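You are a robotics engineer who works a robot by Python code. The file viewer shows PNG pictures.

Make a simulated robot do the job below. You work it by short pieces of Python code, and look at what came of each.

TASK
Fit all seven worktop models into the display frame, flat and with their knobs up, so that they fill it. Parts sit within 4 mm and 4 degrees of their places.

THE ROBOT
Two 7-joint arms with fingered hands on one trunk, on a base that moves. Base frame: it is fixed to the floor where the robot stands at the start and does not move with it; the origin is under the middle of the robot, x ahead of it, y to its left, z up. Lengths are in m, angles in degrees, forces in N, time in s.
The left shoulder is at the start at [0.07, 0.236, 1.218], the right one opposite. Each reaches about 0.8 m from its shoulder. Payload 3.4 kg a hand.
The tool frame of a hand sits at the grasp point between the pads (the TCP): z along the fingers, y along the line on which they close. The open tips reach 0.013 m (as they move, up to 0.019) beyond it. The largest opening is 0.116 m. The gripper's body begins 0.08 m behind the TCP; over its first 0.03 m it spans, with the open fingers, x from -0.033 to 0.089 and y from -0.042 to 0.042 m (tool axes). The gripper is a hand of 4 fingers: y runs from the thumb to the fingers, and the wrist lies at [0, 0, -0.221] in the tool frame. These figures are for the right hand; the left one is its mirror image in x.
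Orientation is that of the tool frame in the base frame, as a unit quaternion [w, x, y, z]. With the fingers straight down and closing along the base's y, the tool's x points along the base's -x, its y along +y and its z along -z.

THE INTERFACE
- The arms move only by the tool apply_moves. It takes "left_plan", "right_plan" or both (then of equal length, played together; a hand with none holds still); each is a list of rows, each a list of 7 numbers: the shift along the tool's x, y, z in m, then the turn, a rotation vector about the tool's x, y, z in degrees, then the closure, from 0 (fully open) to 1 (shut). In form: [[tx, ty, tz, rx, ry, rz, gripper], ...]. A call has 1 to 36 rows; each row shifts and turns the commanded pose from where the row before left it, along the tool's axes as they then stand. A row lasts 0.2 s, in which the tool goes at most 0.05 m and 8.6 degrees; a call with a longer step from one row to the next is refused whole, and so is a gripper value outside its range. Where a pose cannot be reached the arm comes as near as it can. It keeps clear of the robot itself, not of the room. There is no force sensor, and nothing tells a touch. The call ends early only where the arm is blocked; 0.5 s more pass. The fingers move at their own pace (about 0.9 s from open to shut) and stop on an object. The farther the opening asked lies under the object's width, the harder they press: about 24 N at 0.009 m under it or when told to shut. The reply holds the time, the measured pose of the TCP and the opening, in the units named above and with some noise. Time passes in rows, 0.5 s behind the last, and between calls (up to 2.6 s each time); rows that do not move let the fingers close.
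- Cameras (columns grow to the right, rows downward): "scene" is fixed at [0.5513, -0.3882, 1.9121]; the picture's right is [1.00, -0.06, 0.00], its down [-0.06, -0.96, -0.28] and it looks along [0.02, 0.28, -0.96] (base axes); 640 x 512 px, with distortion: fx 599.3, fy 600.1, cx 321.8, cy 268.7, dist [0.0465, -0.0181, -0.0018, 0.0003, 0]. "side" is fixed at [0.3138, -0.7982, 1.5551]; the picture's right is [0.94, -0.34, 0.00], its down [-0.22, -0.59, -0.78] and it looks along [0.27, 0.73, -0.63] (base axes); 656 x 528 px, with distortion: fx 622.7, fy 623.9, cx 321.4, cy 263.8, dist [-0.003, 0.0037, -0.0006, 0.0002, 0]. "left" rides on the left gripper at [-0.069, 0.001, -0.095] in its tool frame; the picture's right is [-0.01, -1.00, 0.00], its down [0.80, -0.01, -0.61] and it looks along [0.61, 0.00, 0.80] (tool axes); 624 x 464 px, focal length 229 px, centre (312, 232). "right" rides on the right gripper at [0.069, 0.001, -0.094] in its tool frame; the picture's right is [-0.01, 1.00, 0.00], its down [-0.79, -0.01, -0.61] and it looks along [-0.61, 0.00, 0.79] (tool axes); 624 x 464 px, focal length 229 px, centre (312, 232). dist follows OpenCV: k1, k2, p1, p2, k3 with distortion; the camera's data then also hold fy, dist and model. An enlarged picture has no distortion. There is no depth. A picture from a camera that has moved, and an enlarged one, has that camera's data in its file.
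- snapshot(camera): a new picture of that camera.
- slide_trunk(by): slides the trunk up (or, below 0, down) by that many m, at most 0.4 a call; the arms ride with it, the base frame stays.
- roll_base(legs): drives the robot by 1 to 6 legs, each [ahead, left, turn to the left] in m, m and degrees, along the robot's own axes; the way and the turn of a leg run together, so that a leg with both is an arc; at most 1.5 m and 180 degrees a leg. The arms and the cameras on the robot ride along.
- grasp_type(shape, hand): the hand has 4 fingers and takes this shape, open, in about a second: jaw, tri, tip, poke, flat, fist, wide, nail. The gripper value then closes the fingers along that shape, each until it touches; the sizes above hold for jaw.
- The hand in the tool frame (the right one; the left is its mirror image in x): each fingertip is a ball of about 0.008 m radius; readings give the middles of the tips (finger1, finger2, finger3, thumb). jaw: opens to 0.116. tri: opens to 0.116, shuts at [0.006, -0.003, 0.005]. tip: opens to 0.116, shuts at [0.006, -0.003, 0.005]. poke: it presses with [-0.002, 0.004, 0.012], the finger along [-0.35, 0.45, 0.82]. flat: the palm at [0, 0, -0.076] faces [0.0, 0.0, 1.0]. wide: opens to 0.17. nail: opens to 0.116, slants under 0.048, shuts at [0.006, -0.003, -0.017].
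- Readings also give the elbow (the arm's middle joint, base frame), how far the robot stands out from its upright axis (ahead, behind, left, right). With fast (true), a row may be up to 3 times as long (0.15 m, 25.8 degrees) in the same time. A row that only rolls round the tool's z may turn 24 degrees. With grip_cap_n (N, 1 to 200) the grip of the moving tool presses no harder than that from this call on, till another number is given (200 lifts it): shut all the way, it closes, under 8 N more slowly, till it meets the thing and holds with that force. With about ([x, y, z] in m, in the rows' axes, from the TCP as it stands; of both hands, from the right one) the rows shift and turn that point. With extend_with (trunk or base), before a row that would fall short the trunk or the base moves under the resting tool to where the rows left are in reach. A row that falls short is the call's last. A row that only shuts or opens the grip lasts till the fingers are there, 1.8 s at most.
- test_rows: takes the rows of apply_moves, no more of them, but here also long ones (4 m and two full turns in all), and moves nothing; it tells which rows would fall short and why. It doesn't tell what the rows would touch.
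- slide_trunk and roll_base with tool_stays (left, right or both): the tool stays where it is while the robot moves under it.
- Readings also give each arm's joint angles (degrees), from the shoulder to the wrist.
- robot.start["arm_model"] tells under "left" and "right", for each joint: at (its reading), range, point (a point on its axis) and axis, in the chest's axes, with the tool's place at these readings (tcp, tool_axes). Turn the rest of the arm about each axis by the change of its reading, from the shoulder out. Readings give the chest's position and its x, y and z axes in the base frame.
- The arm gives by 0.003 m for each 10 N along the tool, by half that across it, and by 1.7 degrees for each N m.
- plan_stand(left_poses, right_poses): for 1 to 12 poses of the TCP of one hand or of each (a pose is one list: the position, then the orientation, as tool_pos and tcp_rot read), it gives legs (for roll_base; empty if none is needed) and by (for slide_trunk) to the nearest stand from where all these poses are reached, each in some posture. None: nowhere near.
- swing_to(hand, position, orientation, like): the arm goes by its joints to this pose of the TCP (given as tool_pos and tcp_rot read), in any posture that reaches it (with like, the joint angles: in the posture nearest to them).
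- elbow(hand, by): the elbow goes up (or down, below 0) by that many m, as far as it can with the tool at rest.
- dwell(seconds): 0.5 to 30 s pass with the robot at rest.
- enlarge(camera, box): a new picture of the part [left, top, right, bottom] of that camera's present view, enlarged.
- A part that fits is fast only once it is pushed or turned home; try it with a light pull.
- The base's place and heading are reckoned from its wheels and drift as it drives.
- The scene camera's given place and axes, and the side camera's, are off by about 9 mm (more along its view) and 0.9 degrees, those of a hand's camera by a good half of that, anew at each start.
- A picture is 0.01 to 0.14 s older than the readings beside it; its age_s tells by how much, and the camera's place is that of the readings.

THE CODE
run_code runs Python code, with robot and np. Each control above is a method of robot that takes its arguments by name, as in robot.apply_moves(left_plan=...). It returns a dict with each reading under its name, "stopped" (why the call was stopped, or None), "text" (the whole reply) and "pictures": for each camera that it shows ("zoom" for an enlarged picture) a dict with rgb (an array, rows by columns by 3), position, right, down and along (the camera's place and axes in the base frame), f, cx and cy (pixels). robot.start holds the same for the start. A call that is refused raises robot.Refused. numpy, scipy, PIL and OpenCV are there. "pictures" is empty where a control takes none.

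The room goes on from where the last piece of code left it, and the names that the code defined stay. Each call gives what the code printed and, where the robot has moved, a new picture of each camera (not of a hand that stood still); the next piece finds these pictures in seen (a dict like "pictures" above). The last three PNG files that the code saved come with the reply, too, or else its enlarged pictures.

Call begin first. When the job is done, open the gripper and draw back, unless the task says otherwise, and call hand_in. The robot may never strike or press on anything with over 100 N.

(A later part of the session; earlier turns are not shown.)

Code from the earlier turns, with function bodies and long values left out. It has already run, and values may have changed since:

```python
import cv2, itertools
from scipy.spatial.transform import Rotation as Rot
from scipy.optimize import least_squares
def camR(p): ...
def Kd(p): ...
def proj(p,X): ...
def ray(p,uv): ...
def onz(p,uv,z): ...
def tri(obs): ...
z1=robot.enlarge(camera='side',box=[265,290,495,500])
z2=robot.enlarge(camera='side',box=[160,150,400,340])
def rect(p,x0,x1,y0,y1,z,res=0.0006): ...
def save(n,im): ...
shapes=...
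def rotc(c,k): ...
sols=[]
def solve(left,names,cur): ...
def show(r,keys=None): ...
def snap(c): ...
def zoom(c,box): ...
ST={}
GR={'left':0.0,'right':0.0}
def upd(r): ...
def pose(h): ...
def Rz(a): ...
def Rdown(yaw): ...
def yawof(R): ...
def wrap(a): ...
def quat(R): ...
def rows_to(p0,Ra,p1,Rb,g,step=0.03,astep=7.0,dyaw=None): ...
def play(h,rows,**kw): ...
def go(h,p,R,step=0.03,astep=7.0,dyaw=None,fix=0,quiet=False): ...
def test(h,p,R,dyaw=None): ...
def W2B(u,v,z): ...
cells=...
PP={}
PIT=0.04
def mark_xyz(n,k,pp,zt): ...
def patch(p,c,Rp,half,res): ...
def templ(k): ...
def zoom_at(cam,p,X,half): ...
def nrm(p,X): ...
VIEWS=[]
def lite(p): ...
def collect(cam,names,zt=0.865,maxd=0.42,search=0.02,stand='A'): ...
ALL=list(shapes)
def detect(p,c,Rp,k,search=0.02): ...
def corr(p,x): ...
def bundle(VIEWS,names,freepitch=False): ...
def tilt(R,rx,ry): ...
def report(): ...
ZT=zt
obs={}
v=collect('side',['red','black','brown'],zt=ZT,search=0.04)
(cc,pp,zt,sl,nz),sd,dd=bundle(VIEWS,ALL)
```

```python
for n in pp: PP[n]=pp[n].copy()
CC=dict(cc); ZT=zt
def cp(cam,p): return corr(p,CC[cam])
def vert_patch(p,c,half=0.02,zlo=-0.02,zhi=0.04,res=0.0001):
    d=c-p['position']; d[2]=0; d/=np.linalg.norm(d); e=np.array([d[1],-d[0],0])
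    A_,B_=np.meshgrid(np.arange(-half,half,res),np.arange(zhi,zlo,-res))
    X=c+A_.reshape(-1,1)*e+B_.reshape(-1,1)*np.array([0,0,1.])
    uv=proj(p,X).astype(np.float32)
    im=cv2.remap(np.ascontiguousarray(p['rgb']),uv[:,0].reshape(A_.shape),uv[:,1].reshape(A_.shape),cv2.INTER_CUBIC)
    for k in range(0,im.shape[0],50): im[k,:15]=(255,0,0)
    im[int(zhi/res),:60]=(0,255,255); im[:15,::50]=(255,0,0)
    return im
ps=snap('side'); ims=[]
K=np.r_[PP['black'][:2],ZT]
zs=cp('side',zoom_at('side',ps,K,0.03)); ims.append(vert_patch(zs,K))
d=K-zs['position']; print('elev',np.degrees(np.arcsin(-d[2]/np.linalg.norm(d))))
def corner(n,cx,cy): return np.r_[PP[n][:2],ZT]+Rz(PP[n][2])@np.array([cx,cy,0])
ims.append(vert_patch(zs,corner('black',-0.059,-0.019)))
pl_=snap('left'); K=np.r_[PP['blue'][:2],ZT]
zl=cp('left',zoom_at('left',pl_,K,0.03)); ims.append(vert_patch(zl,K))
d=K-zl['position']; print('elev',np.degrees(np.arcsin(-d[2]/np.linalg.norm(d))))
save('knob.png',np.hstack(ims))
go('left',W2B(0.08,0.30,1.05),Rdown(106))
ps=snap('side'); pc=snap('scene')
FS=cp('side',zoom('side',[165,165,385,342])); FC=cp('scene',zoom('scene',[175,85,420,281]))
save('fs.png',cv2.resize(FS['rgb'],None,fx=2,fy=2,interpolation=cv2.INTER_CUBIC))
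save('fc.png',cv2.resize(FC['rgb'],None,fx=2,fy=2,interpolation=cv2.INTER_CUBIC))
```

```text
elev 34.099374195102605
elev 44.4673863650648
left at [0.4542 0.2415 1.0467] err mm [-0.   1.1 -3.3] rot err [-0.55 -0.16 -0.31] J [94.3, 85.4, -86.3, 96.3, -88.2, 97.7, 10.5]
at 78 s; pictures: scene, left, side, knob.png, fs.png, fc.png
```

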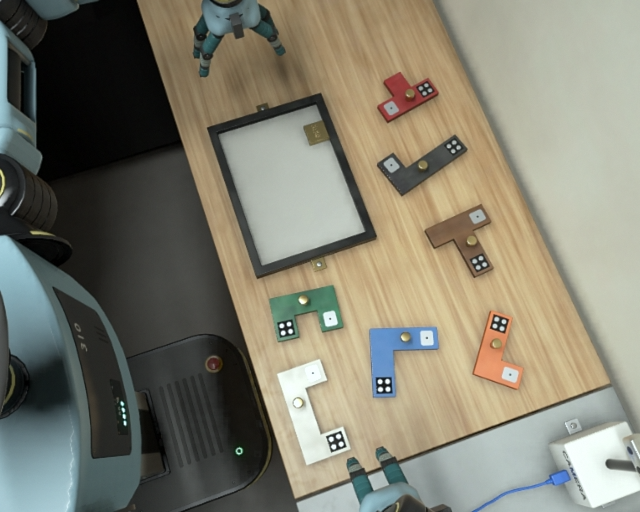

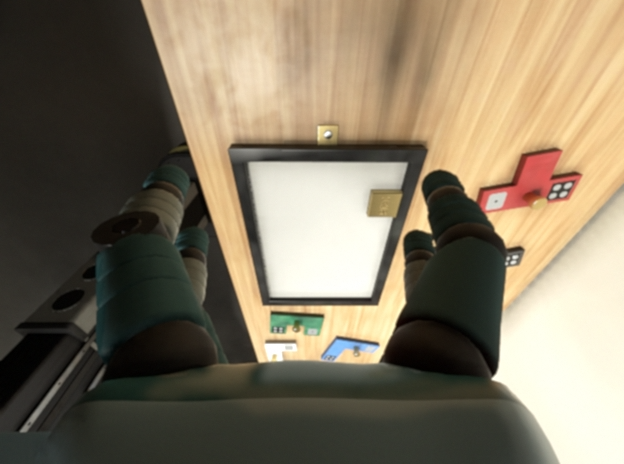

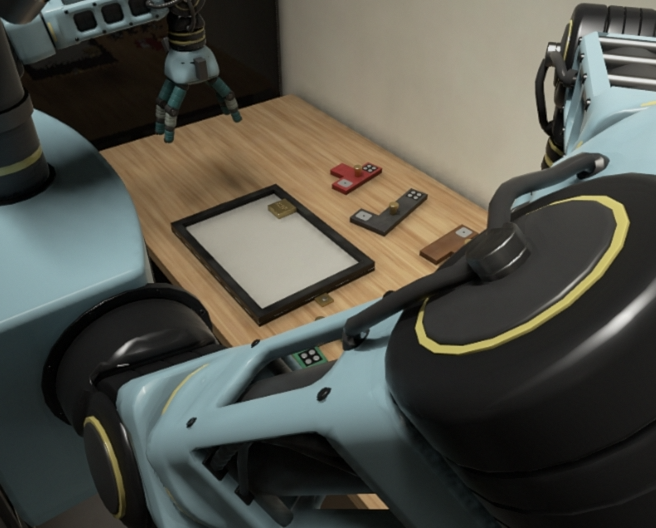

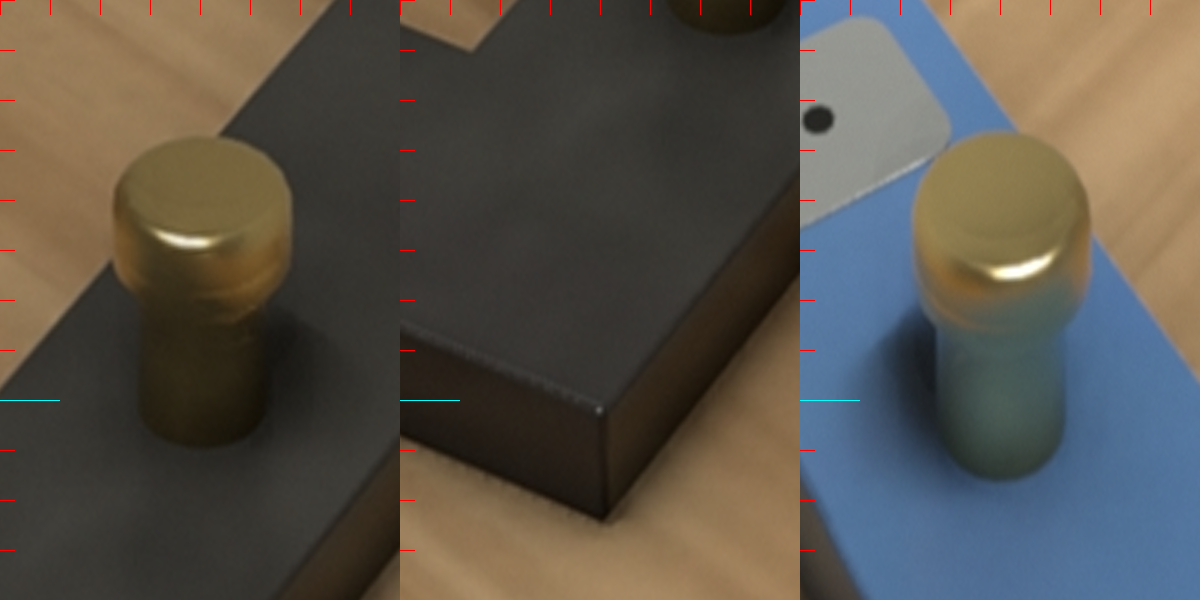

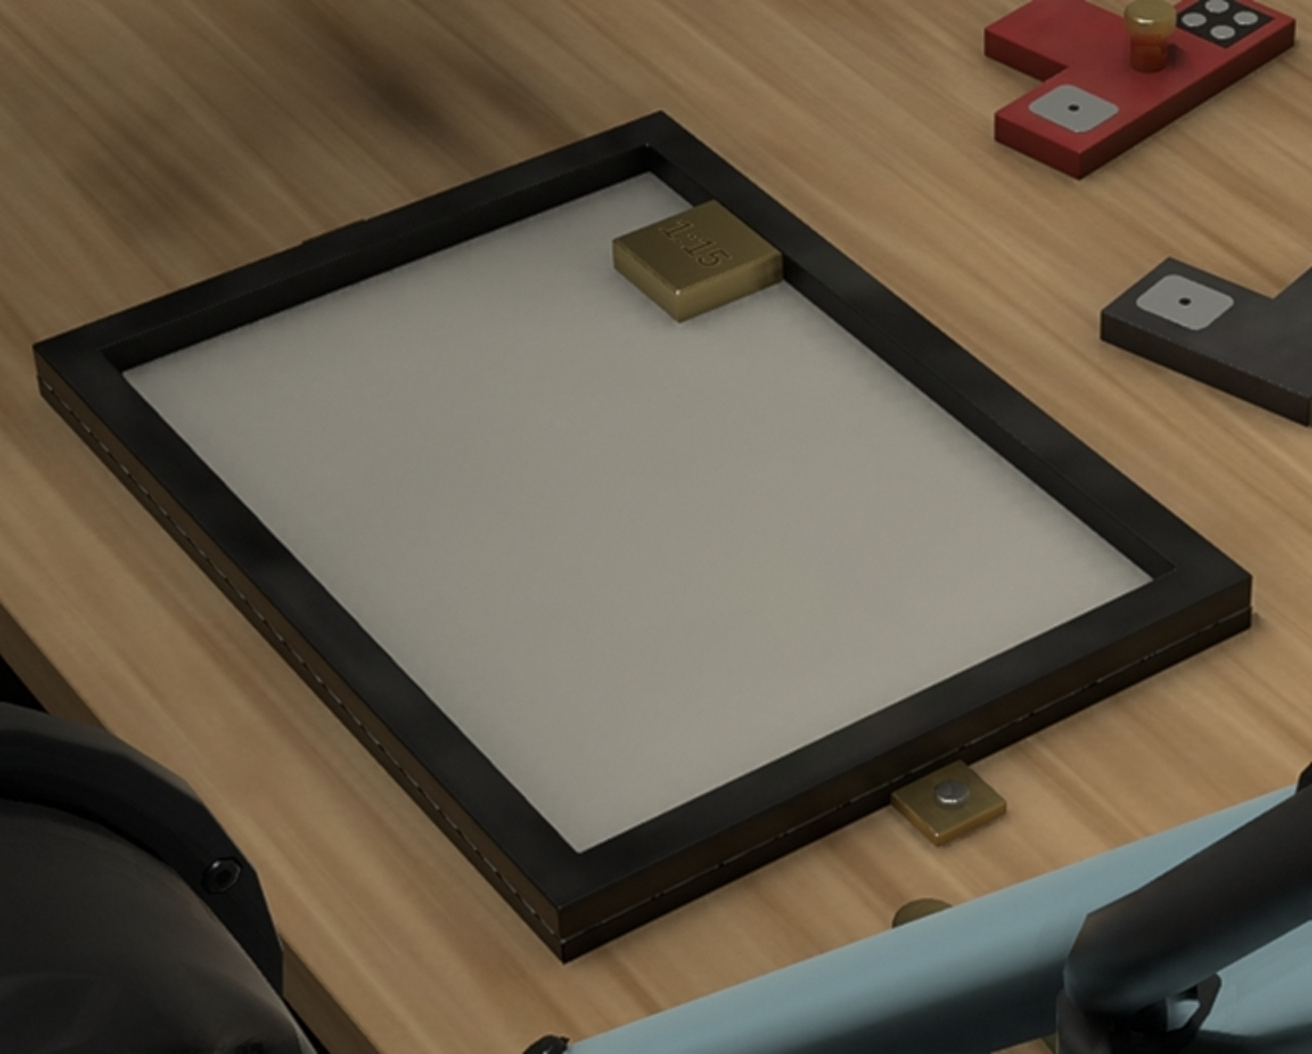

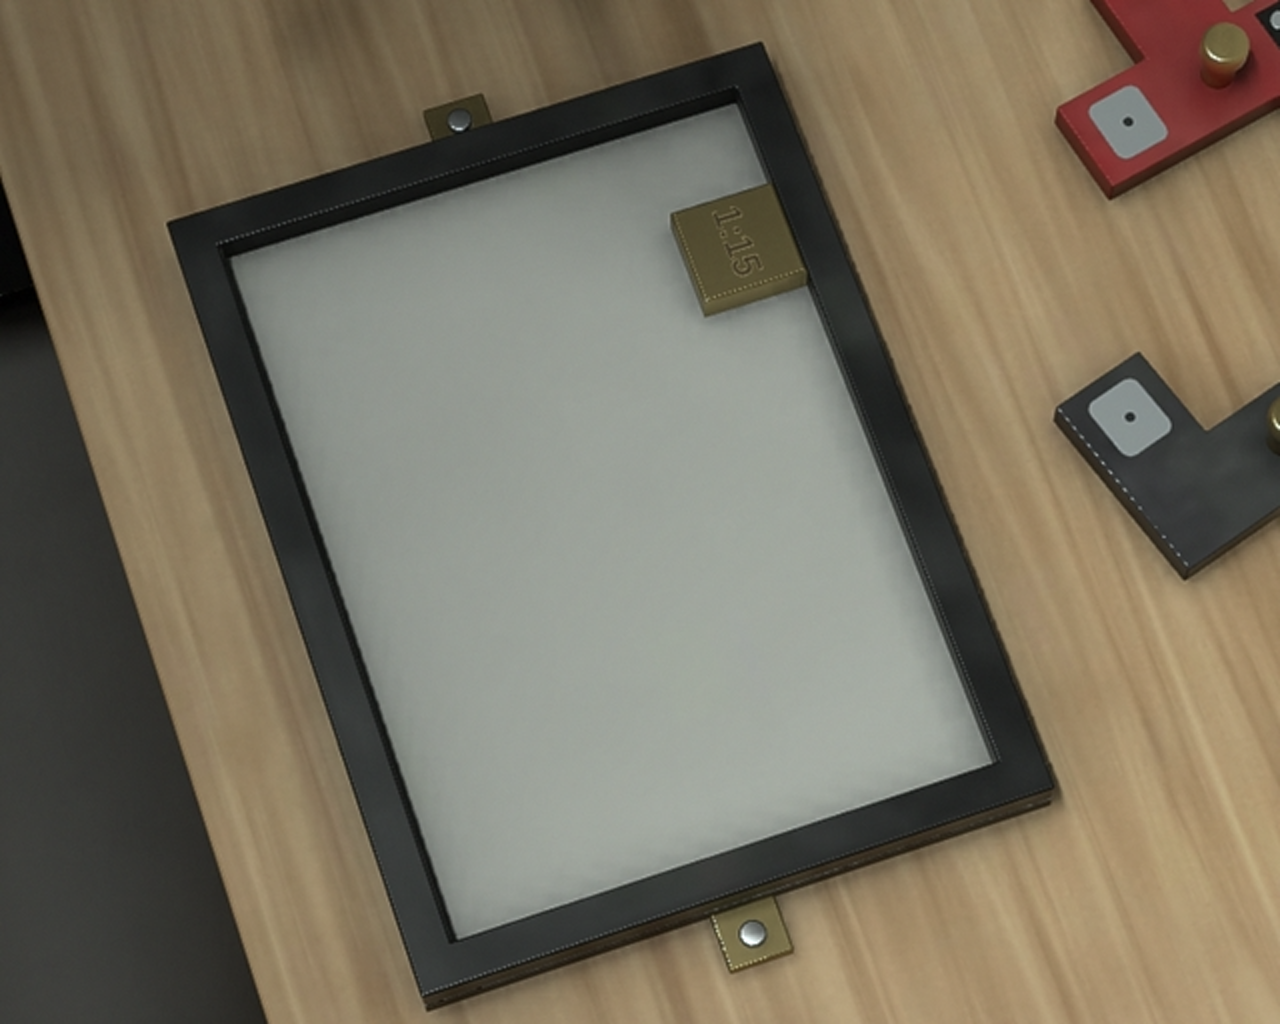

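```python
h2=lambda q:(np.array(q,float)+0.5)/2-0.5
prs=dict(oTL=((33,346),(167,223)),oTR=((661,110),(762,42)),oBR=((1251,576),(1053,786)),oBL=((558,911),(422,995)),
 iTL=((103,351),(217,244)),iTR=((648,144),(738,87)),iBR=((1175,567),(999,761)),iBL=((581,853),(449,943)),
 floorTR=((651,171),(736,103)),blkTopBL=((678,292),(706,300)),blkBotBL=((680,321),(706,317)),botBL=((564,963),(427,1010)),screw=((952,791),(753,933)))
FP={}
for k,(s_,c_) in prs.items():
    X,e=tri([(FS,h2(s_)),(FC,h2(c_))]); FP[k]=X; print(k,X,np.round(e[0]*1e3,2))
for a_,b_ in(('iBL','iBR'),('iTL','iTR'),('iBL','iTL'),('iBR','iTR'),('oBL','oBR'),('oTL','oTR'),('oBL','oTL'),('oBR','oTR')):
    d=FP[b_]-FP[a_]; print(a_,b_,np.linalg.norm(d),np.degrees(np.arctan2(d[1],d[0])))
print(np.mean([FP[k] for k in FP if k[0]=='i'],0),np.mean([FP[k] for k in FP if k[0]=='o'],0))
```

```text
oTL [0.3722 0.1955 0.879 ] 0.28
oTR [0.5947 0.2603 0.88  ] 0.05
oBR [ 0.6817 -0.0387  0.8797] 0.13
oBL [ 0.4593 -0.1033  0.8786] 0.11
iTL [0.3914 0.1855 0.8793] 1.12
iTR [0.5848 0.2421 0.8793] 0.06
iBR [ 0.6629 -0.0285  0.8804] 0.37
iBL [ 0.4697 -0.0861  0.8807] 0.72
floorTR [0.5845 0.2411 0.8695] 0.46
blkTopBL [0.5689 0.1548 0.8795] 0.1
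blkBotBL [0.5687 0.1531 0.8695] 0.03
botBL [ 0.4594 -0.1039  0.8605] 0.23
screw [ 0.5743 -0.0838  0.8684] 0.2
iBL iBR 0.2015380114838477 16.58741767845256
iTL iTR 0.20148071387585717 16.315325501210097
iBL iTL 0.2826739760616446 106.08520580838052
iBR iTR 0.28171532833418134 106.0955632329955
oBL oBR 0.23155198332080745 16.21225267230806
oTL oTR 0.23172904854603937 16.236875196392734
oBL oTL 0.31130296596845175 106.24337256733502
oBR oTR 0.3114024391718398 106.21073552050963
[0.5272 0.0783 0.8799] [0.527  0.0785 0.8793]
at 78 s; pictures: none, as the robot has not moved
```

```python
FR=np.array([0.5270,0.0785,16.22]); ZF=0.8795; ZFL=0.869
SOL={n:q[:3] for n,q in sols[0].items()}
def target(n,FR_=None):
    F=FR if FR_ is None else FR_
    k,dx,dy=SOL[n]; c=np.add(rotc(cells[n][2],k),(dx,dy))
    d=Rz(F[2])@np.r_[(c-[2,3])*PIT,0]
    return np.array([F[0]+d[0],F[1]+d[1],F[2]+90*k])
for n in ALL: print(n,target(n),'turn',wrap(target(n)[2]-PP[n][2]))
PAIR={'left':np.array([-0.019,0,0.0045]),'right':np.array([0.019,0,0.0045])}
def tcp_for(h,xy,ztip,yaw): return np.r_[xy[:2],ztip]-Rdown(yaw)@PAIR[h]
def grip(h,g,**kw):
    GR[h]=g; r=play(h,[[0,0,0,0,0,0,g]],**kw); print('width',ST[h+'_gripper_width'],ST[h+'_fingertips']); return r
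grip('left',0.62)
go('left',tcp_for('left',PP['white'],ZT+0.12,50),Rdown(50),dyaw=-56)
go('left',tcp_for('left',PP['white'],ZT+0.045,50),Rdown(50),step=0.02,fix=1)
p=cp('left',snap('left'))
for k in(0,1):
    X=mark_xyz('white',k,PP['white'],ZT); z=zoom_at('left',p,X,0.025)
    if z is not None:
        Y,sc,im=detect(cp('left',z),X,Rz(PP['white'][2]),k,0.008); print(k,sc,None if Y is None else (Y-X)*1e3)
save('l.png',zoom('left',[156,50,468,282])['rgb'])
```

```text
red [ 0.5878  0.0129 16.22  ] turn -11.968193839427528
black [ 0.5605 -0.0367 16.22  ] turn -16.86201957760943
brown [  0.5654   0.0897 286.22  ] turn -95.95770168388708
green [  0.5158   0.1169 196.22  ] turn -173.5943747342643
blue [ 0.4998  0.0289 16.22  ] turn 17.554539602038744
orange [  0.5319   0.2049 286.22  ] turn -51.54156017550679
white [ 0.4278  0.133  16.22  ] turn 0.018257963827778667
width 0.0437 [[-0.0195, 0.0292, 0.0048], [0.019, 0.0291, 0.0044], [0.0189, -0.0293, 0.0041], [-0.019, -0.0303, 0.0041]]
left at [ 0.5148 -0.3447  0.9942] err mm [ 1.  -0.2 -3.4] rot err [ 0.3  -0.11 -0.05] J [93.6, -1.5, -93.5, 99.3, -87.3, 86.1, 44.5]
left at [ 0.5141 -0.3432  0.9227] err mm [0.3 1.3 0.1] rot err [0.   0.   0.05] J [87.3, -2.3, -101.4, 97.7, -94.3, 79.1, 44.4]
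0 0.47111374139785767 [-0.0973 -0.5872  0.    ]
1 0.972713053226471 [-0.3157 -0.0824  0.    ]
at 88 s; pictures: scene, left, side, l.png
```

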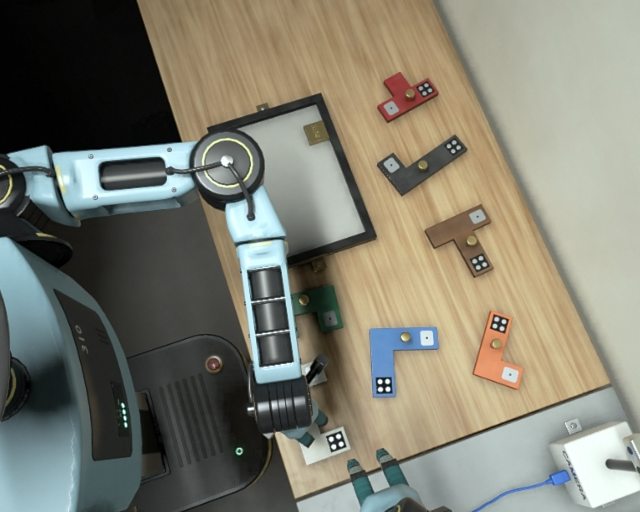

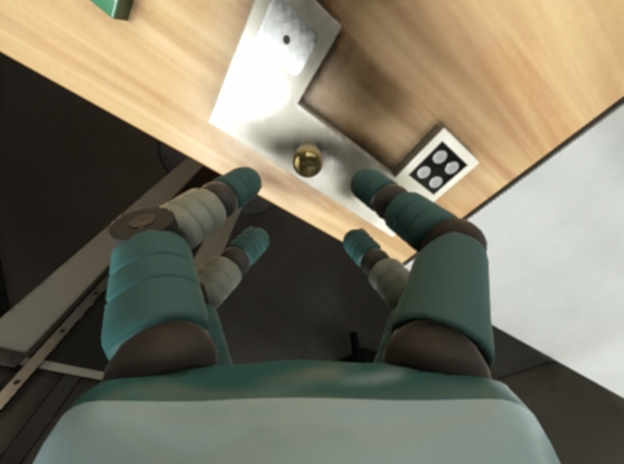

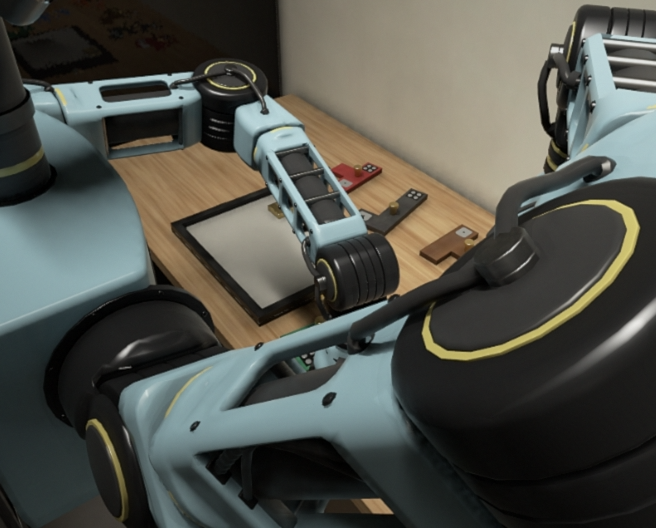

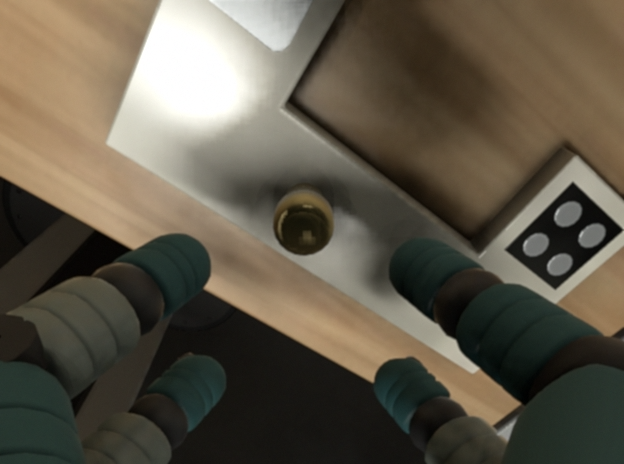

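```python
def overlay_tips(h,z):
    im=z['rgb'].copy(); t,R=pose(h); q=cp(h,z)
    for f in ST[h+'_fingertips']:
        X=t+R@np.array(f); uv=proj(q,X)[0]; d=(camR(q)@(X-q['position']))[2]
        cv2.circle(im,(int(uv[0]),int(uv[1])),int(0.008*q['f']/d),(255,0,0),1)
    return im
go('left',tcp_for('left',PP['white'],ZT+0.02,50),Rdown(50),step=0.01)
go('left',tcp_for('left',PP['white'],ZT+0.011,50),Rdown(50),step=0.005,fix=1)
z=zoom('left',[212,110,412,260]); save('l.png',overlay_tips('left',z))
pr=snap('right'); zr=zoom_at('right',pr,np.r_[PP['white'][:2],ZT],0.06); save('r.png',zr['rgb'])
```

```text
left at [ 0.5139 -0.3445  0.8969] err mm [ 0.1  0.  -0.7] rot err [0.   0.   0.05] J [85.0, -3.2, -104.1, 95.9, -96.6, 76.8, 44.3]
left at [ 0.5131 -0.3439  0.886 ] err mm [-0.7  0.6 -2.6] rot err [0.   0.   0.05] J [84.1, -3.2, -105.1, 95.3, -97.5, 75.9, 44.0]
at 90 s; pictures: scene, left, side, l.png, r.png
```

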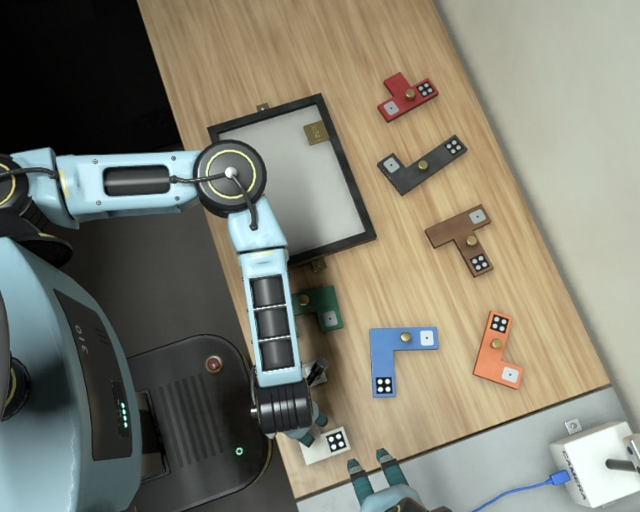

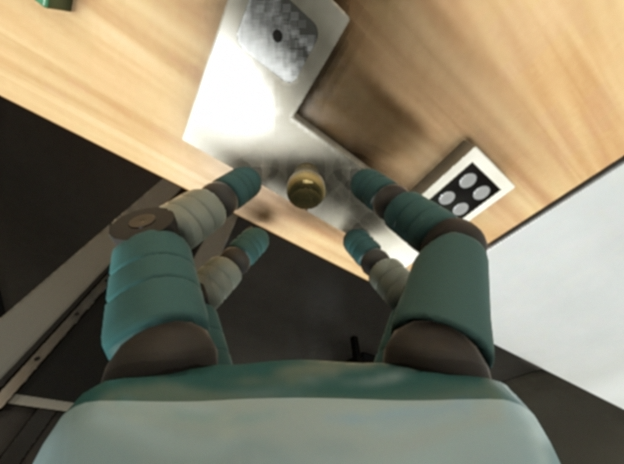

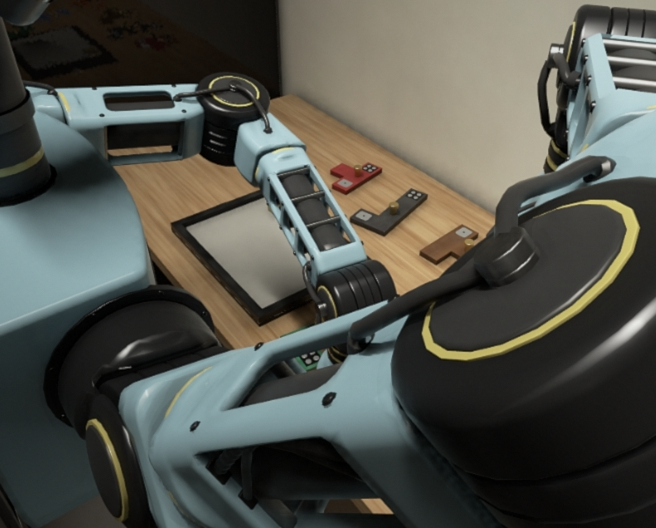

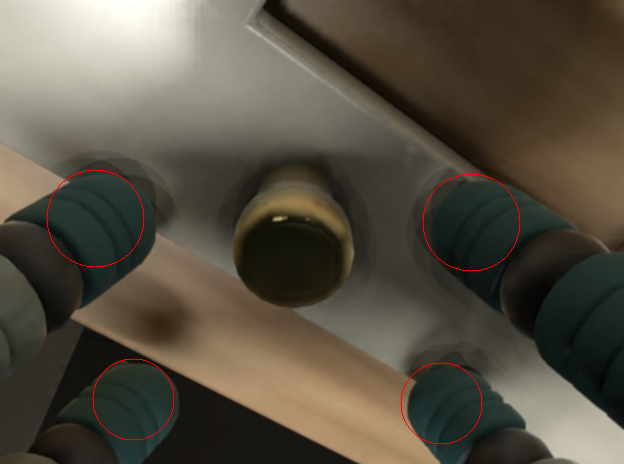

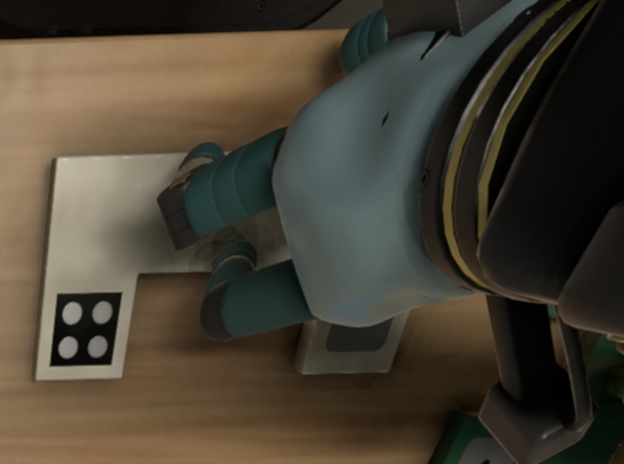

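```python
def nudge(h,d,dyaw=0,rest=1,rot=None,**kw):
    p,R=pose(h)
    rv=np.array([0,0,dyaw],float) if rot is None else np.array(rot,float)
    rows=[[float(x) for x in(*(R.T@np.array(d,float)),*(R.T@rv),GR[h])]]+[[0,0,0,0,0,0,GR[h]]]*rest
    return play(h,rows,**kw)
for i in range(3):
    upd(robot.dwell(seconds=0.5)); print(ST['left_tool_pos'],ST['left_tcp_rot'],ST['chest position'])
for i in range(6):
    nudge('left',[0,0,0.0007]); print(ST['left_tool_pos'],ST['left_tcp_rot'],ST['chest position'])
```

```text
[0.5134, -0.3435, 0.8864] [0.0, -0.423, 0.906, 0.0] [0.1839, -0.336, 1.2214]
[0.5134, -0.3434, 0.8864] [0.0, -0.423, 0.906, 0.0] [0.1839, -0.336, 1.2214]
[0.5134, -0.3434, 0.8864] [0.0, -0.423, 0.906, 0.0] [0.1839, -0.336, 1.2214]
[0.5134, -0.3434, 0.8864] [0.0, -0.423, 0.906, 0.0] [0.1839, -0.336, 1.2214]
[0.5144, -0.3434, 0.8881] [0.0, -0.423, 0.906, 0.0] [0.1839, -0.3359, 1.2214]
[0.5142, -0.343, 0.8881] [0.0, -0.423, 0.906, 0.0] [0.1839, -0.336, 1.2214]
[0.514, -0.3428, 0.8895] [0.0, -0.423, 0.906, 0.0] [0.1839, -0.336, 1.2214]
[0.5138, -0.3425, 0.8901] [0.0, -0.423, 0.906, 0.0] [0.1839, -0.336, 1.2214]
[0.5143, -0.3431, 0.8913] [0.0, -0.423, 0.906, 0.0] [0.1839, -0.336, 1.2214]
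at 95 s; pictures: scene, left, side
```

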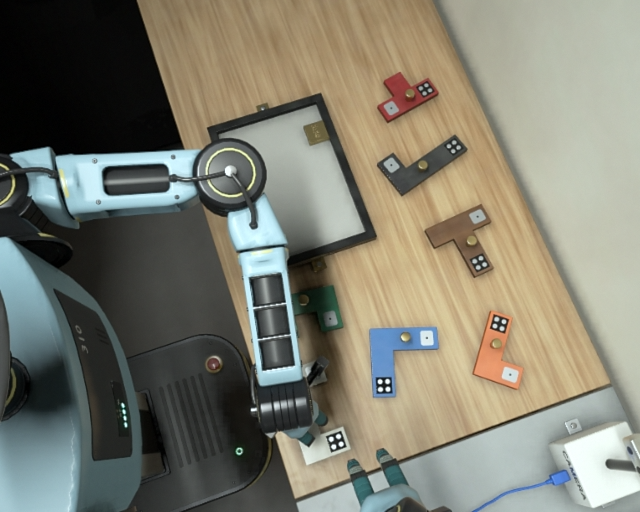

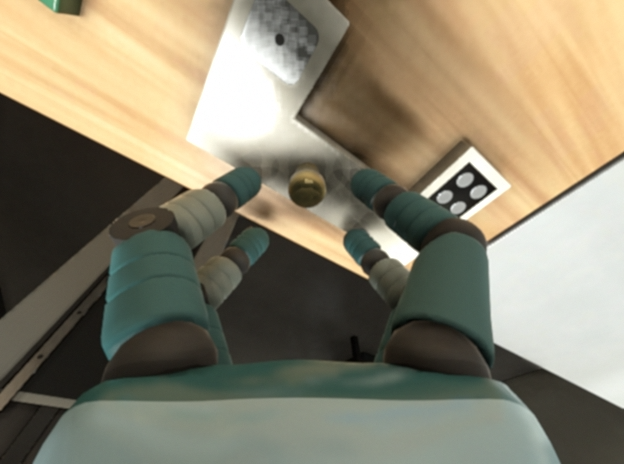

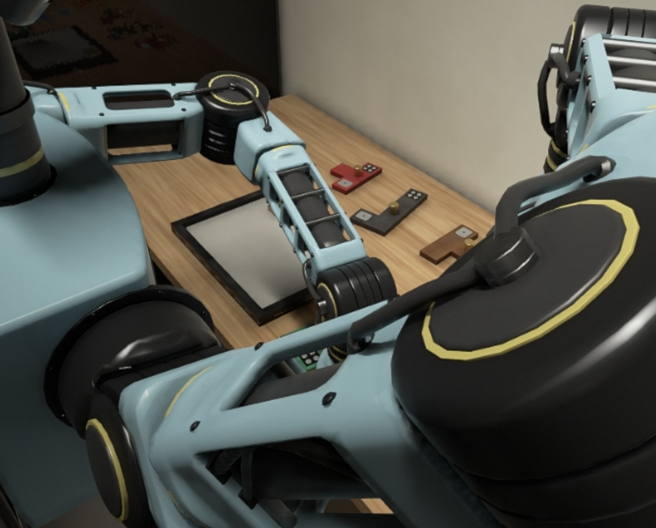

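```python
nudge('left',[0,-0.0007,-0.003]); print(ST['left_tool_pos'])
grip('left',1.0,grip_cap_n=15)
play('left',[[0,0,0,0,0,0,1.0]]*3); print(ST['left_gripper_width'],ST['left_fingertips'])
z=zoom('left',[212,110,412,260]); save('l0.png',overlay_tips('left',z))
p,R=pose('left'); go('left',p+[0,0,0.03],R,step=0.006); print(ST['left_gripper_width'],ST['left_fingertips'])
z=zoom('left',[212,110,412,260]); save('l1.png',overlay_tips('left',z))
```

```text
[0.514, -0.3439, 0.8892]
width 0.0097 [[-0.0186, 0.0163, 0.0057], [0.0188, 0.0064, 0.0042], [0.0195, -0.0074, 0.0043], [-0.0188, -0.0154, 0.0051]]
0.007 [[-0.0191, 0.0117, 0.0048], [0.0186, 0.0039, 0.0047], [0.0187, -0.0056, 0.0046], [-0.0196, -0.0121, 0.0027]]
left at [ 0.5145 -0.3436  0.919 ] err mm [ 0.5 -0.9  1.2] rot err [ 0.06  0.15 -0.  ] J [86.9, -2.4, -101.6, 97.3, -94.4, 79.0, 44.2]
0.0069 [[-0.0191, 0.0117, 0.0048], [0.0186, 0.0039, 0.0047], [0.0187, -0.0056, 0.0046], [-0.0187, -0.013, 0.0042]]
at 102 s; pictures: scene, left, side, l0.png, l1.png
```

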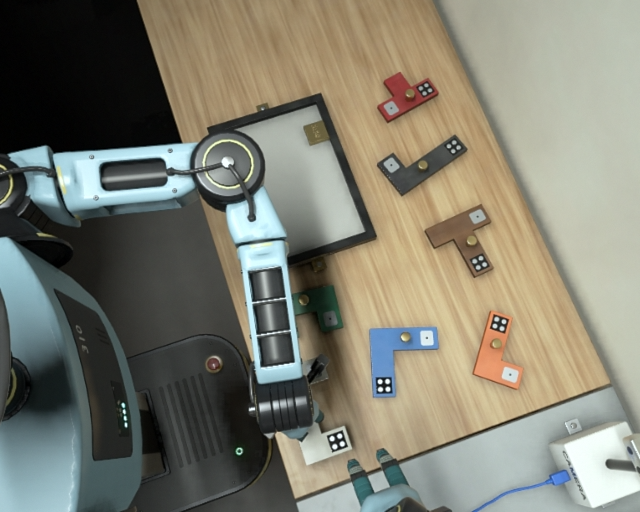

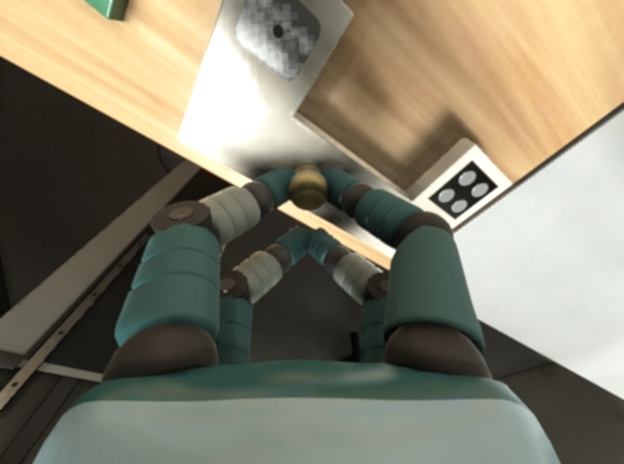

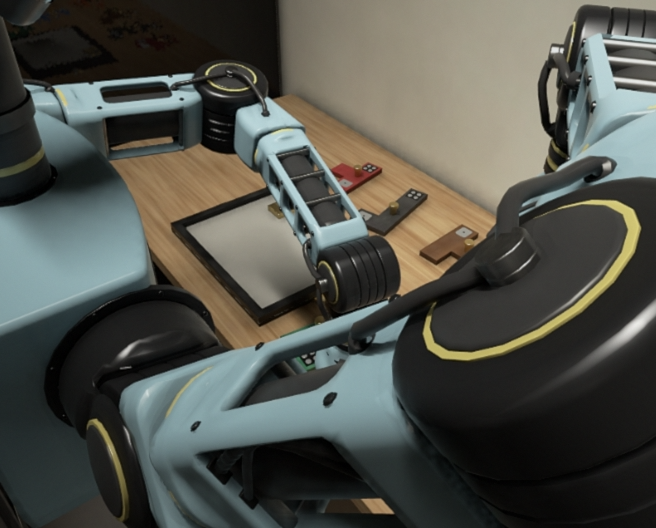

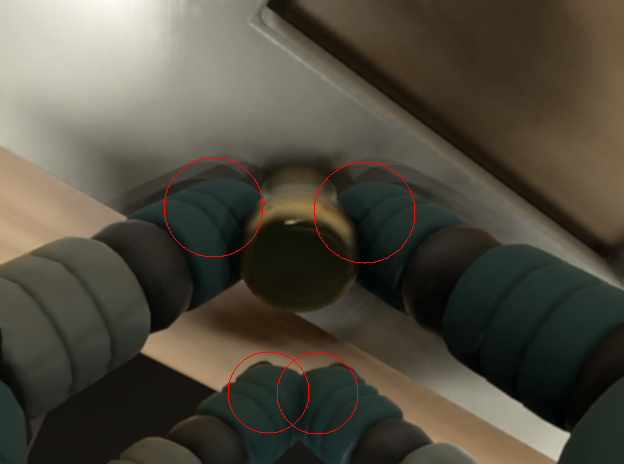

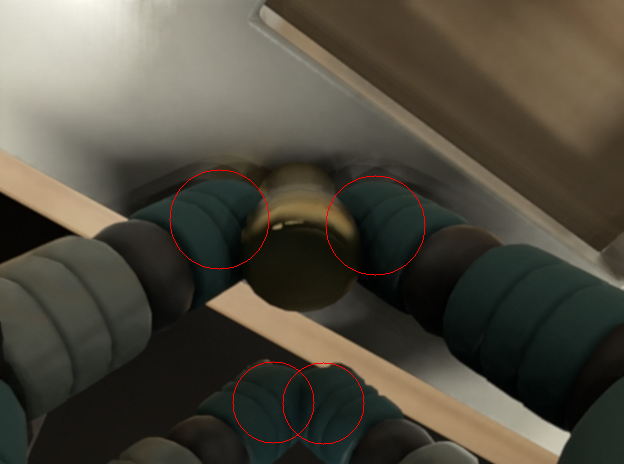

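```python
from scipy.ndimage import map_coordinates, gaussian_filter, gaussian_filter1d
def seg(a,b,nrm_,z,kind,pol=0,step=0.003,trim=0.002):
    a=np.array(a,float);b=np.array(b,float);Ln=np.linalg.norm(b-a); n=max(2,int((Ln-2*trim)/step)+1)
    return [(np.r_[a+(b-a)*t/Ln,z],np.r_[nrm_,0.],kind,pol) for t in np.linspace(trim,Ln-trim,n)]
def circ(c,r,z,kind,pol,n=12):
    return [(np.r_[c[0]+r*np.cos(t),c[1]+r*np.sin(t),z],np.r_[np.cos(t),np.sin(t),0],kind,pol) for t in np.arange(n)*2*np.pi/n]
def sq(c,hx,hy,z,kind,pol,sgn=1,**kw):
    o=[];x,y=c
    o+=seg((x-hx,y-hy),(x+hx,y-hy),(0,-sgn),z,kind,pol,**kw); o+=seg((x-hx,y+hy),(x+hx,y+hy),(0,sgn),z,kind,pol,**kw)
    o+=seg((x-hx,y-hy),(x-hx,y+hy),(-sgn,0),z,kind,pol,**kw); o+=seg((x+hx,y-hy),(x+hx,y+hy),(sgn,0),z,kind,pol,**kw)
    return o
def pack(o,boxes): return dict(X=np.array([e[0] for e in o]),N=np.array([e[1] for e in o]),kind=np.array([e[2] for e in o]),pol=np.array([e[3] for e in o]),boxes=np.array(boxes))
THK=0.012
def piece_model(n):
    kn=np.array(cells[n][2]); cs=set(shapes[n]); o=[]; boxes=[]
    s=(np.array(cells[n][0])-kn)*PIT; h=(np.array(cells[n][1])-kn)*PIT
    o+=circ(s,0.0018,0,'dot',1,16)
    for sx in(-1,1):
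        for sy in(-1,1): o+=circ(h+0.0066*np.array([sx,sy]),0.0042,0,'burner',-1)
    o+=sq(h,0.014,0.014,-0.0001,'hob',0)
    for c in cs:
        m=(np.array(c)-kn)*PIT
        ex=lambda d:0.02 if (c[0]+d[0],c[1]+d[1]) in cs else 0.019
        boxes.append([m[0]-ex((-1,0)),m[1]-ex((0,-1)),-THK,m[0]+ex((1,0)),m[1]+ex((0,1)),-0.0003])
        for d in((1,0),(-1,0),(0,1),(0,-1)):
            if (c[0]+d[0],c[1]+d[1]) in cs: continue
            d=np.array(d); t=np.array([-d[1],d[0]])
            o+=seg(m+0.019*d-0.019*t,m+0.019*d+0.019*t,d,-0.0006,'far',0,0.004)
            o+=seg(m+0.019*d-0.019*t,m+0.019*d+0.019*t,d,-THK,'near',0,0.004)
    boxes.append([-0.009,-0.009,0,0.009,0.009,0.021])
    return pack(o,boxes)
MOD={n:piece_model(n) for n in ALL}
IX,IY,OX,OY=0.10075,0.14075,0.11575,0.15575; DF=0.010
o=sq((0,0),IX,IY,-0.0002,'far',1,-1,step=0.005)+sq((0,0),IX,IY,-DF,'near',1,-1,step=0.005)
ni=len(o)
o+=sq((0,0),OX,OY,-0.0002,'far',1,step=0.005)+sq((0,0),OX,OY,-0.018,'near',1,step=0.005)
MOD['frame']=pack(o,[[-OX,-OY,-0.018,-IX,OY,0],[IX,-OY,-0.018,OX,OY,0],[-OX,-OY,-0.018,OX,-IY,0],[-OX,IY,-0.018,OX,OY,0],[0.061,0.061,-DF,0.1,0.099,0],[-0.012,-OY-0.022,-0.018,0.012,-OY,-0.011],[-0.012,OY,-0.018,0.012,OY+0.022,-0.011]])
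MOD['frame']['inner']=np.arange(len(o))<ni
def T2(pp_,z): return (Rz(pp_[2]),np.r_[pp_[:2],z])
def occl(Cp,X,T,boxes,infl):
    R,t=T; o=(Cp-t)@R; P=(X-t)@R; d=P-o; L_=np.linalg.norm(d,axis=1); hit=np.zeros(len(X),bool)
    with np.errstate(divide='ignore',invalid='ignore'):
        for b_ in boxes:
            t0=(b_[:3]-infl-o)/d; t1=(b_[3:]+infl-o)/d
            tn=np.minimum(t0,t1).max(1); tf=np.maximum(t0,t1).min(1)
            hit|=(tn<tf)&(tn<1-0.0005/L_)&(tf>0)
    return hit
FM={'left':np.array([(105,464),(108,300),(132,230),(143,200),(180,189),(230,175),(262,165),(290,160),(325,160),(350,165),(370,178),(405,185),(442,208),(463,230),(478,278),(495,345),(540,400),(600,464)],np.float32)}
def shots(cam,boxes=None):
    full=cp(cam,snap(cam))
    if boxes is None: boxes=[[x,y,x+234,y+174] for y in(0,150) for x in(0,195,390)]
    zs=[cp(cam,zoom(cam,b_)) for b_ in boxes]
    return dict(cam=cam,full=full,zs=zs)
def shots_at(cam,X,half):
    full=cp(cam,snap(cam)); return dict(cam=cam,full=full,zs=[cp(cam,zoom_at(cam,full,x,half)) for x in np.atleast_2d(X)])
def measure(sh,name,T,others,rng,kinds=None,fm=None,keep=None):
    M=MOD[name]; R,t=T; X=M['X']@R.T+t; N=M['N']@R.T; full=sh['full']; Cp=full['position']
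    V=Cp-X; dist=np.linalg.norm(V,axis=1); V/=dist[:,None]; fac=(V*N).sum(1)
    ok=np.where(M['kind']=='far',fac<-0.03,np.where(M['kind']=='near',fac>0.03,True))&(V[:,2]>0.35)
    if kinds is not None: ok&=np.isin(M['kind'],kinds)
    if keep is not None: ok&=keep
    ok&=((X-Cp)@camR(full)[2])>0.03
    ok&=~occl(Cp,X,T,M['boxes'],-0.0006)
    sil=np.isin(M['kind'],['far','near'])
    ok&=~(sil&occl(Cp,X+N*0.003,T,M['boxes'],0.0))
    for on,oT in others.items():
        if on!=name: ok&=~occl(Cp,X,oT,MOD[on]['boxes'],0.0015)
    if fm is not None:
        uv=proj(full,X); ok&=np.array([cv2.pointPolygonTest(fm,(float(a_),float(b_)),False)<0 for a_,b_ in uv])
    out=[]; done=np.zeros(len(X),bool); s=np.arange(-rng-0.0004,rng+0.00041,0.00008)
    for z in sh['zs']:
        if 'sm' not in z: z['sm']=gaussian_filter(z['rgb'].astype(np.float32),(0.6,0.6,0))
        H_,W_=z['rgb'].shape[:2]
        ins=ok&~done
        for sg in(-1,1):
            uv=proj(z,X+sg*(rng+0.0005)*N); ins&=(uv[:,0]>4)&(uv[:,0]<W_-5)&(uv[:,1]>4)&(uv[:,1]<H_-5)
        idx=np.where(ins)[0]; done|=ins
        if not len(idx): continue
        Tn=np.cross(R[:,2],N[idx]); tw=np.where(M['kind'][idx]=='dot',0.0002,np.where(M['kind'][idx]=='burner',0.0004,0.0012))
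        P=X[idx,None,None]+s[None,:,None,None]*N[idx,None,None]+(np.array([-1,-0.5,0,0.5,1])[None,None,:,None]*tw[:,None,None,None])*Tn[:,None,None]
        uv=proj(z,P.reshape(-1,3))
        pr=np.stack([map_coordinates(z['sm'][...,c],[uv[:,1],uv[:,0]],order=1).reshape(P.shape[:3]).mean(2) for c in range(3)],-1)
        g=gaussian_filter1d(pr,2.0,axis=1,order=1); pol=M['pol'][idx]
        gm=np.where(pol[:,None]==0,np.linalg.norm(g,axis=2)/1.73,g.mean(2)*pol[:,None])
        gw=gm*np.exp(-0.5*(s/(1.3*rng))**2)
        for a_,i in enumerate(idx):
            j=5+np.argmax(gw[a_,5:-5])
            if j<=5 or j>=len(s)-6 or gm[a_,j]<0.8: continue
            y0,y1,y2=gm[a_,j-1:j+2]; dj=np.clip(0.5*(y0-y2)/(y0-2*y1+y2-1e-9),-1,1)
            Q=X[i]+(s[j]+dj*0.00008)*N[i]
            pn=np.cross(Tn[a_],Q-Cp); pn/=np.linalg.norm(pn); pn*=np.sign(pn@N[i])
            out.append((i,pn,Q,M['kind'][i],dist[i]))
    return out
SIG=dict(dot=0.00012,burner=0.00015,hob=0.00015,far=0.0003,near=0.0005)
def applyx(T,x,c): 
    dR=Rot.from_rotvec(x[3:]).as_matrix(); return (dR@T[0],c+dR@(T[1]-c)+x[:3])
def fit(sh,objs,others,prior,rngs=(0.002,0.001,0.0008),kinds={},fm=None,keep={},c=None,verbose=True):
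    """moves all objs rigidly together; returns the new poses"""
    c=list(objs.values())[0][1].copy() if c is None else c; x=np.zeros(6); Cp=sh['full']['position']; prior=np.array(prior,float)
    for rng in rngs:
        cur={n:applyx(T,x,c) for n,T in objs.items()}; A_=[];PN=[];SG=[];ms=[]
        for n in objs:
            m=measure(sh,n,cur[n],{**others,**cur},rng,kinds.get(n),fm,keep.get(n))
            for e in m: A_.append(objs[n][0]@MOD[n]['X'][e[0]]+objs[n][1]); PN.append(e[1]); SG.append(SIG[e[3]]*max(1,min(e[4],0.3)/0.15)); ms.append((n,)+e)
        if len(ms)<6: print('too few edges'); return objs,x,None
        A_=np.array(A_);PN=np.array(PN);SG=np.array(SG)
        def res(x): return ((((A_-c)@Rot.from_rotvec(x[3:]).as_matrix().T+c+x[:3])-Cp)*PN).sum(1)
        sc=max(1,rng/0.001)
        for it in range(8):
            r_=res(x); w=1/SG/np.sqrt(1+(r_/SG/sc/(1.5 if it>1 else 6))**2)
            Pc=(A_-c)@Rot.from_rotvec(x[3:]).as_matrix().T; J=np.c_[PN,np.cross(Pc,PN)]*w[:,None]
            Hs=J.T@J+np.diag(1/prior**2); x=x-np.linalg.solve(Hs,J.T@(r_*w)+x/prior**2)
    r_=res(x); sd_=np.sqrt(np.diag(np.linalg.inv(Hs)))*2
    if verbose:
        ks={}
        for e,q in zip(ms,r_): ks.setdefault(e[0][:3]+':'+e[4],[]).append(q*1e3)
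        print('  ',{k:(len(v),round(float(np.median(v)),2),round(float(np.median(np.abs(v))),2)) for k,v in ks.items()},'sd',np.round(sd_[:3]*1e3,2),np.round(np.degrees(sd_[3:]),2))
    sh.setdefault('pts',[]).extend([(e[3],abs(q)<0.0005) for e,q in zip(ms,r_)])
    return {n:applyx(T,x,c) for n,T in objs.items()},x,sd_
def draw(sh,name='fit.png',s=2,p=None):
    p=sh['full'] if p is None else p
    im=cv2.resize(p['rgb'],None,fx=s,fy=s,interpolation=cv2.INTER_CUBIC)
    for Q,g in sh.get('pts',[]):
        uv=(proj(p,Q)[0]+0.5)*s-0.5; cv2.circle(im,(int(round(uv[0])),int(round(uv[1]))),1,(0,255,0) if g else (255,0,0),-1)
    save(name,im)
def descr(T): 
    R,t=T; return f'pos {np.round(t,4)} yaw {np.degrees(np.arctan2(R[1,0],R[0,0])):.2f} tilt {np.round(np.degrees([-R[1,2],R[0,2]]),2)}'
def coarse(sh,n,T,search=0.008):
    R,t=T; got=[]
    for k in(0,1):
        m=np.r_[(np.array(cells[n][k])-np.array(cells[n][2]))*PIT,0]; X=R@m+t; best=(None,0)
        for z in sh['zs']:
            uv=proj(z,X)[0]
            if not(0<uv[0]<z['rgb'].shape[1] and 0<uv[1]<z['rgb'].shape[0]): continue
            Y,sc,_=detect(z,X,R,k,search)
            if sc>best[1]: best=(Y,sc)
        if best[1]>0.6: got.append((X,best[0])); print('   mark',k,round(best[1],2),np.round((best[0]-X)*1e3,1))
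    if not got: return T
    def res(x):
        T1=applyx(T,x,t); o=[]
        for X,Y in got:
            P=T1[0]@(R.T@(X-t))+T1[1]; o+=list((nrm(sh['full'],P)-nrm(sh['full'],Y))*0.13/0.0001)
        return np.r_[o,x[:3]/0.001,x[3:]/0.04]
    return applyx(T,least_squares(res,np.zeros(6)).x,t)
sh=shots('left')
T0=T2(PP['white'],ZT+0.030)
T1=coarse(sh,'white',T0)
o,x,sd_=fit(sh,{'white':T1},{},[0.003]*3+[0.1]*3,fm=FM['left'])
print(descr(T0)); print(descr(o['white'])); draw(sh)
```

```text
mark 1 0.93 [0.2 1.7 0. ]
   {'whi:far': (46, -0.3, 0.31), 'whi:dot': (16, -0.07, 0.07), 'whi:near': (24, -0.48, 0.48), 'whi:hob': (26, 0.09, 0.12), 'whi:burner': (48, -0.07, 0.08)} sd [0.06 0.09 0.26] [0.31 0.38 0.06]
pos [ 0.526  -0.33    0.9031] yaw 16.20 tilt [-0.  0.]
pos [ 0.5271 -0.3292  0.9063] yaw 15.84 tilt [3.25 0.69]
at 102 s; pictures: fit.png
```

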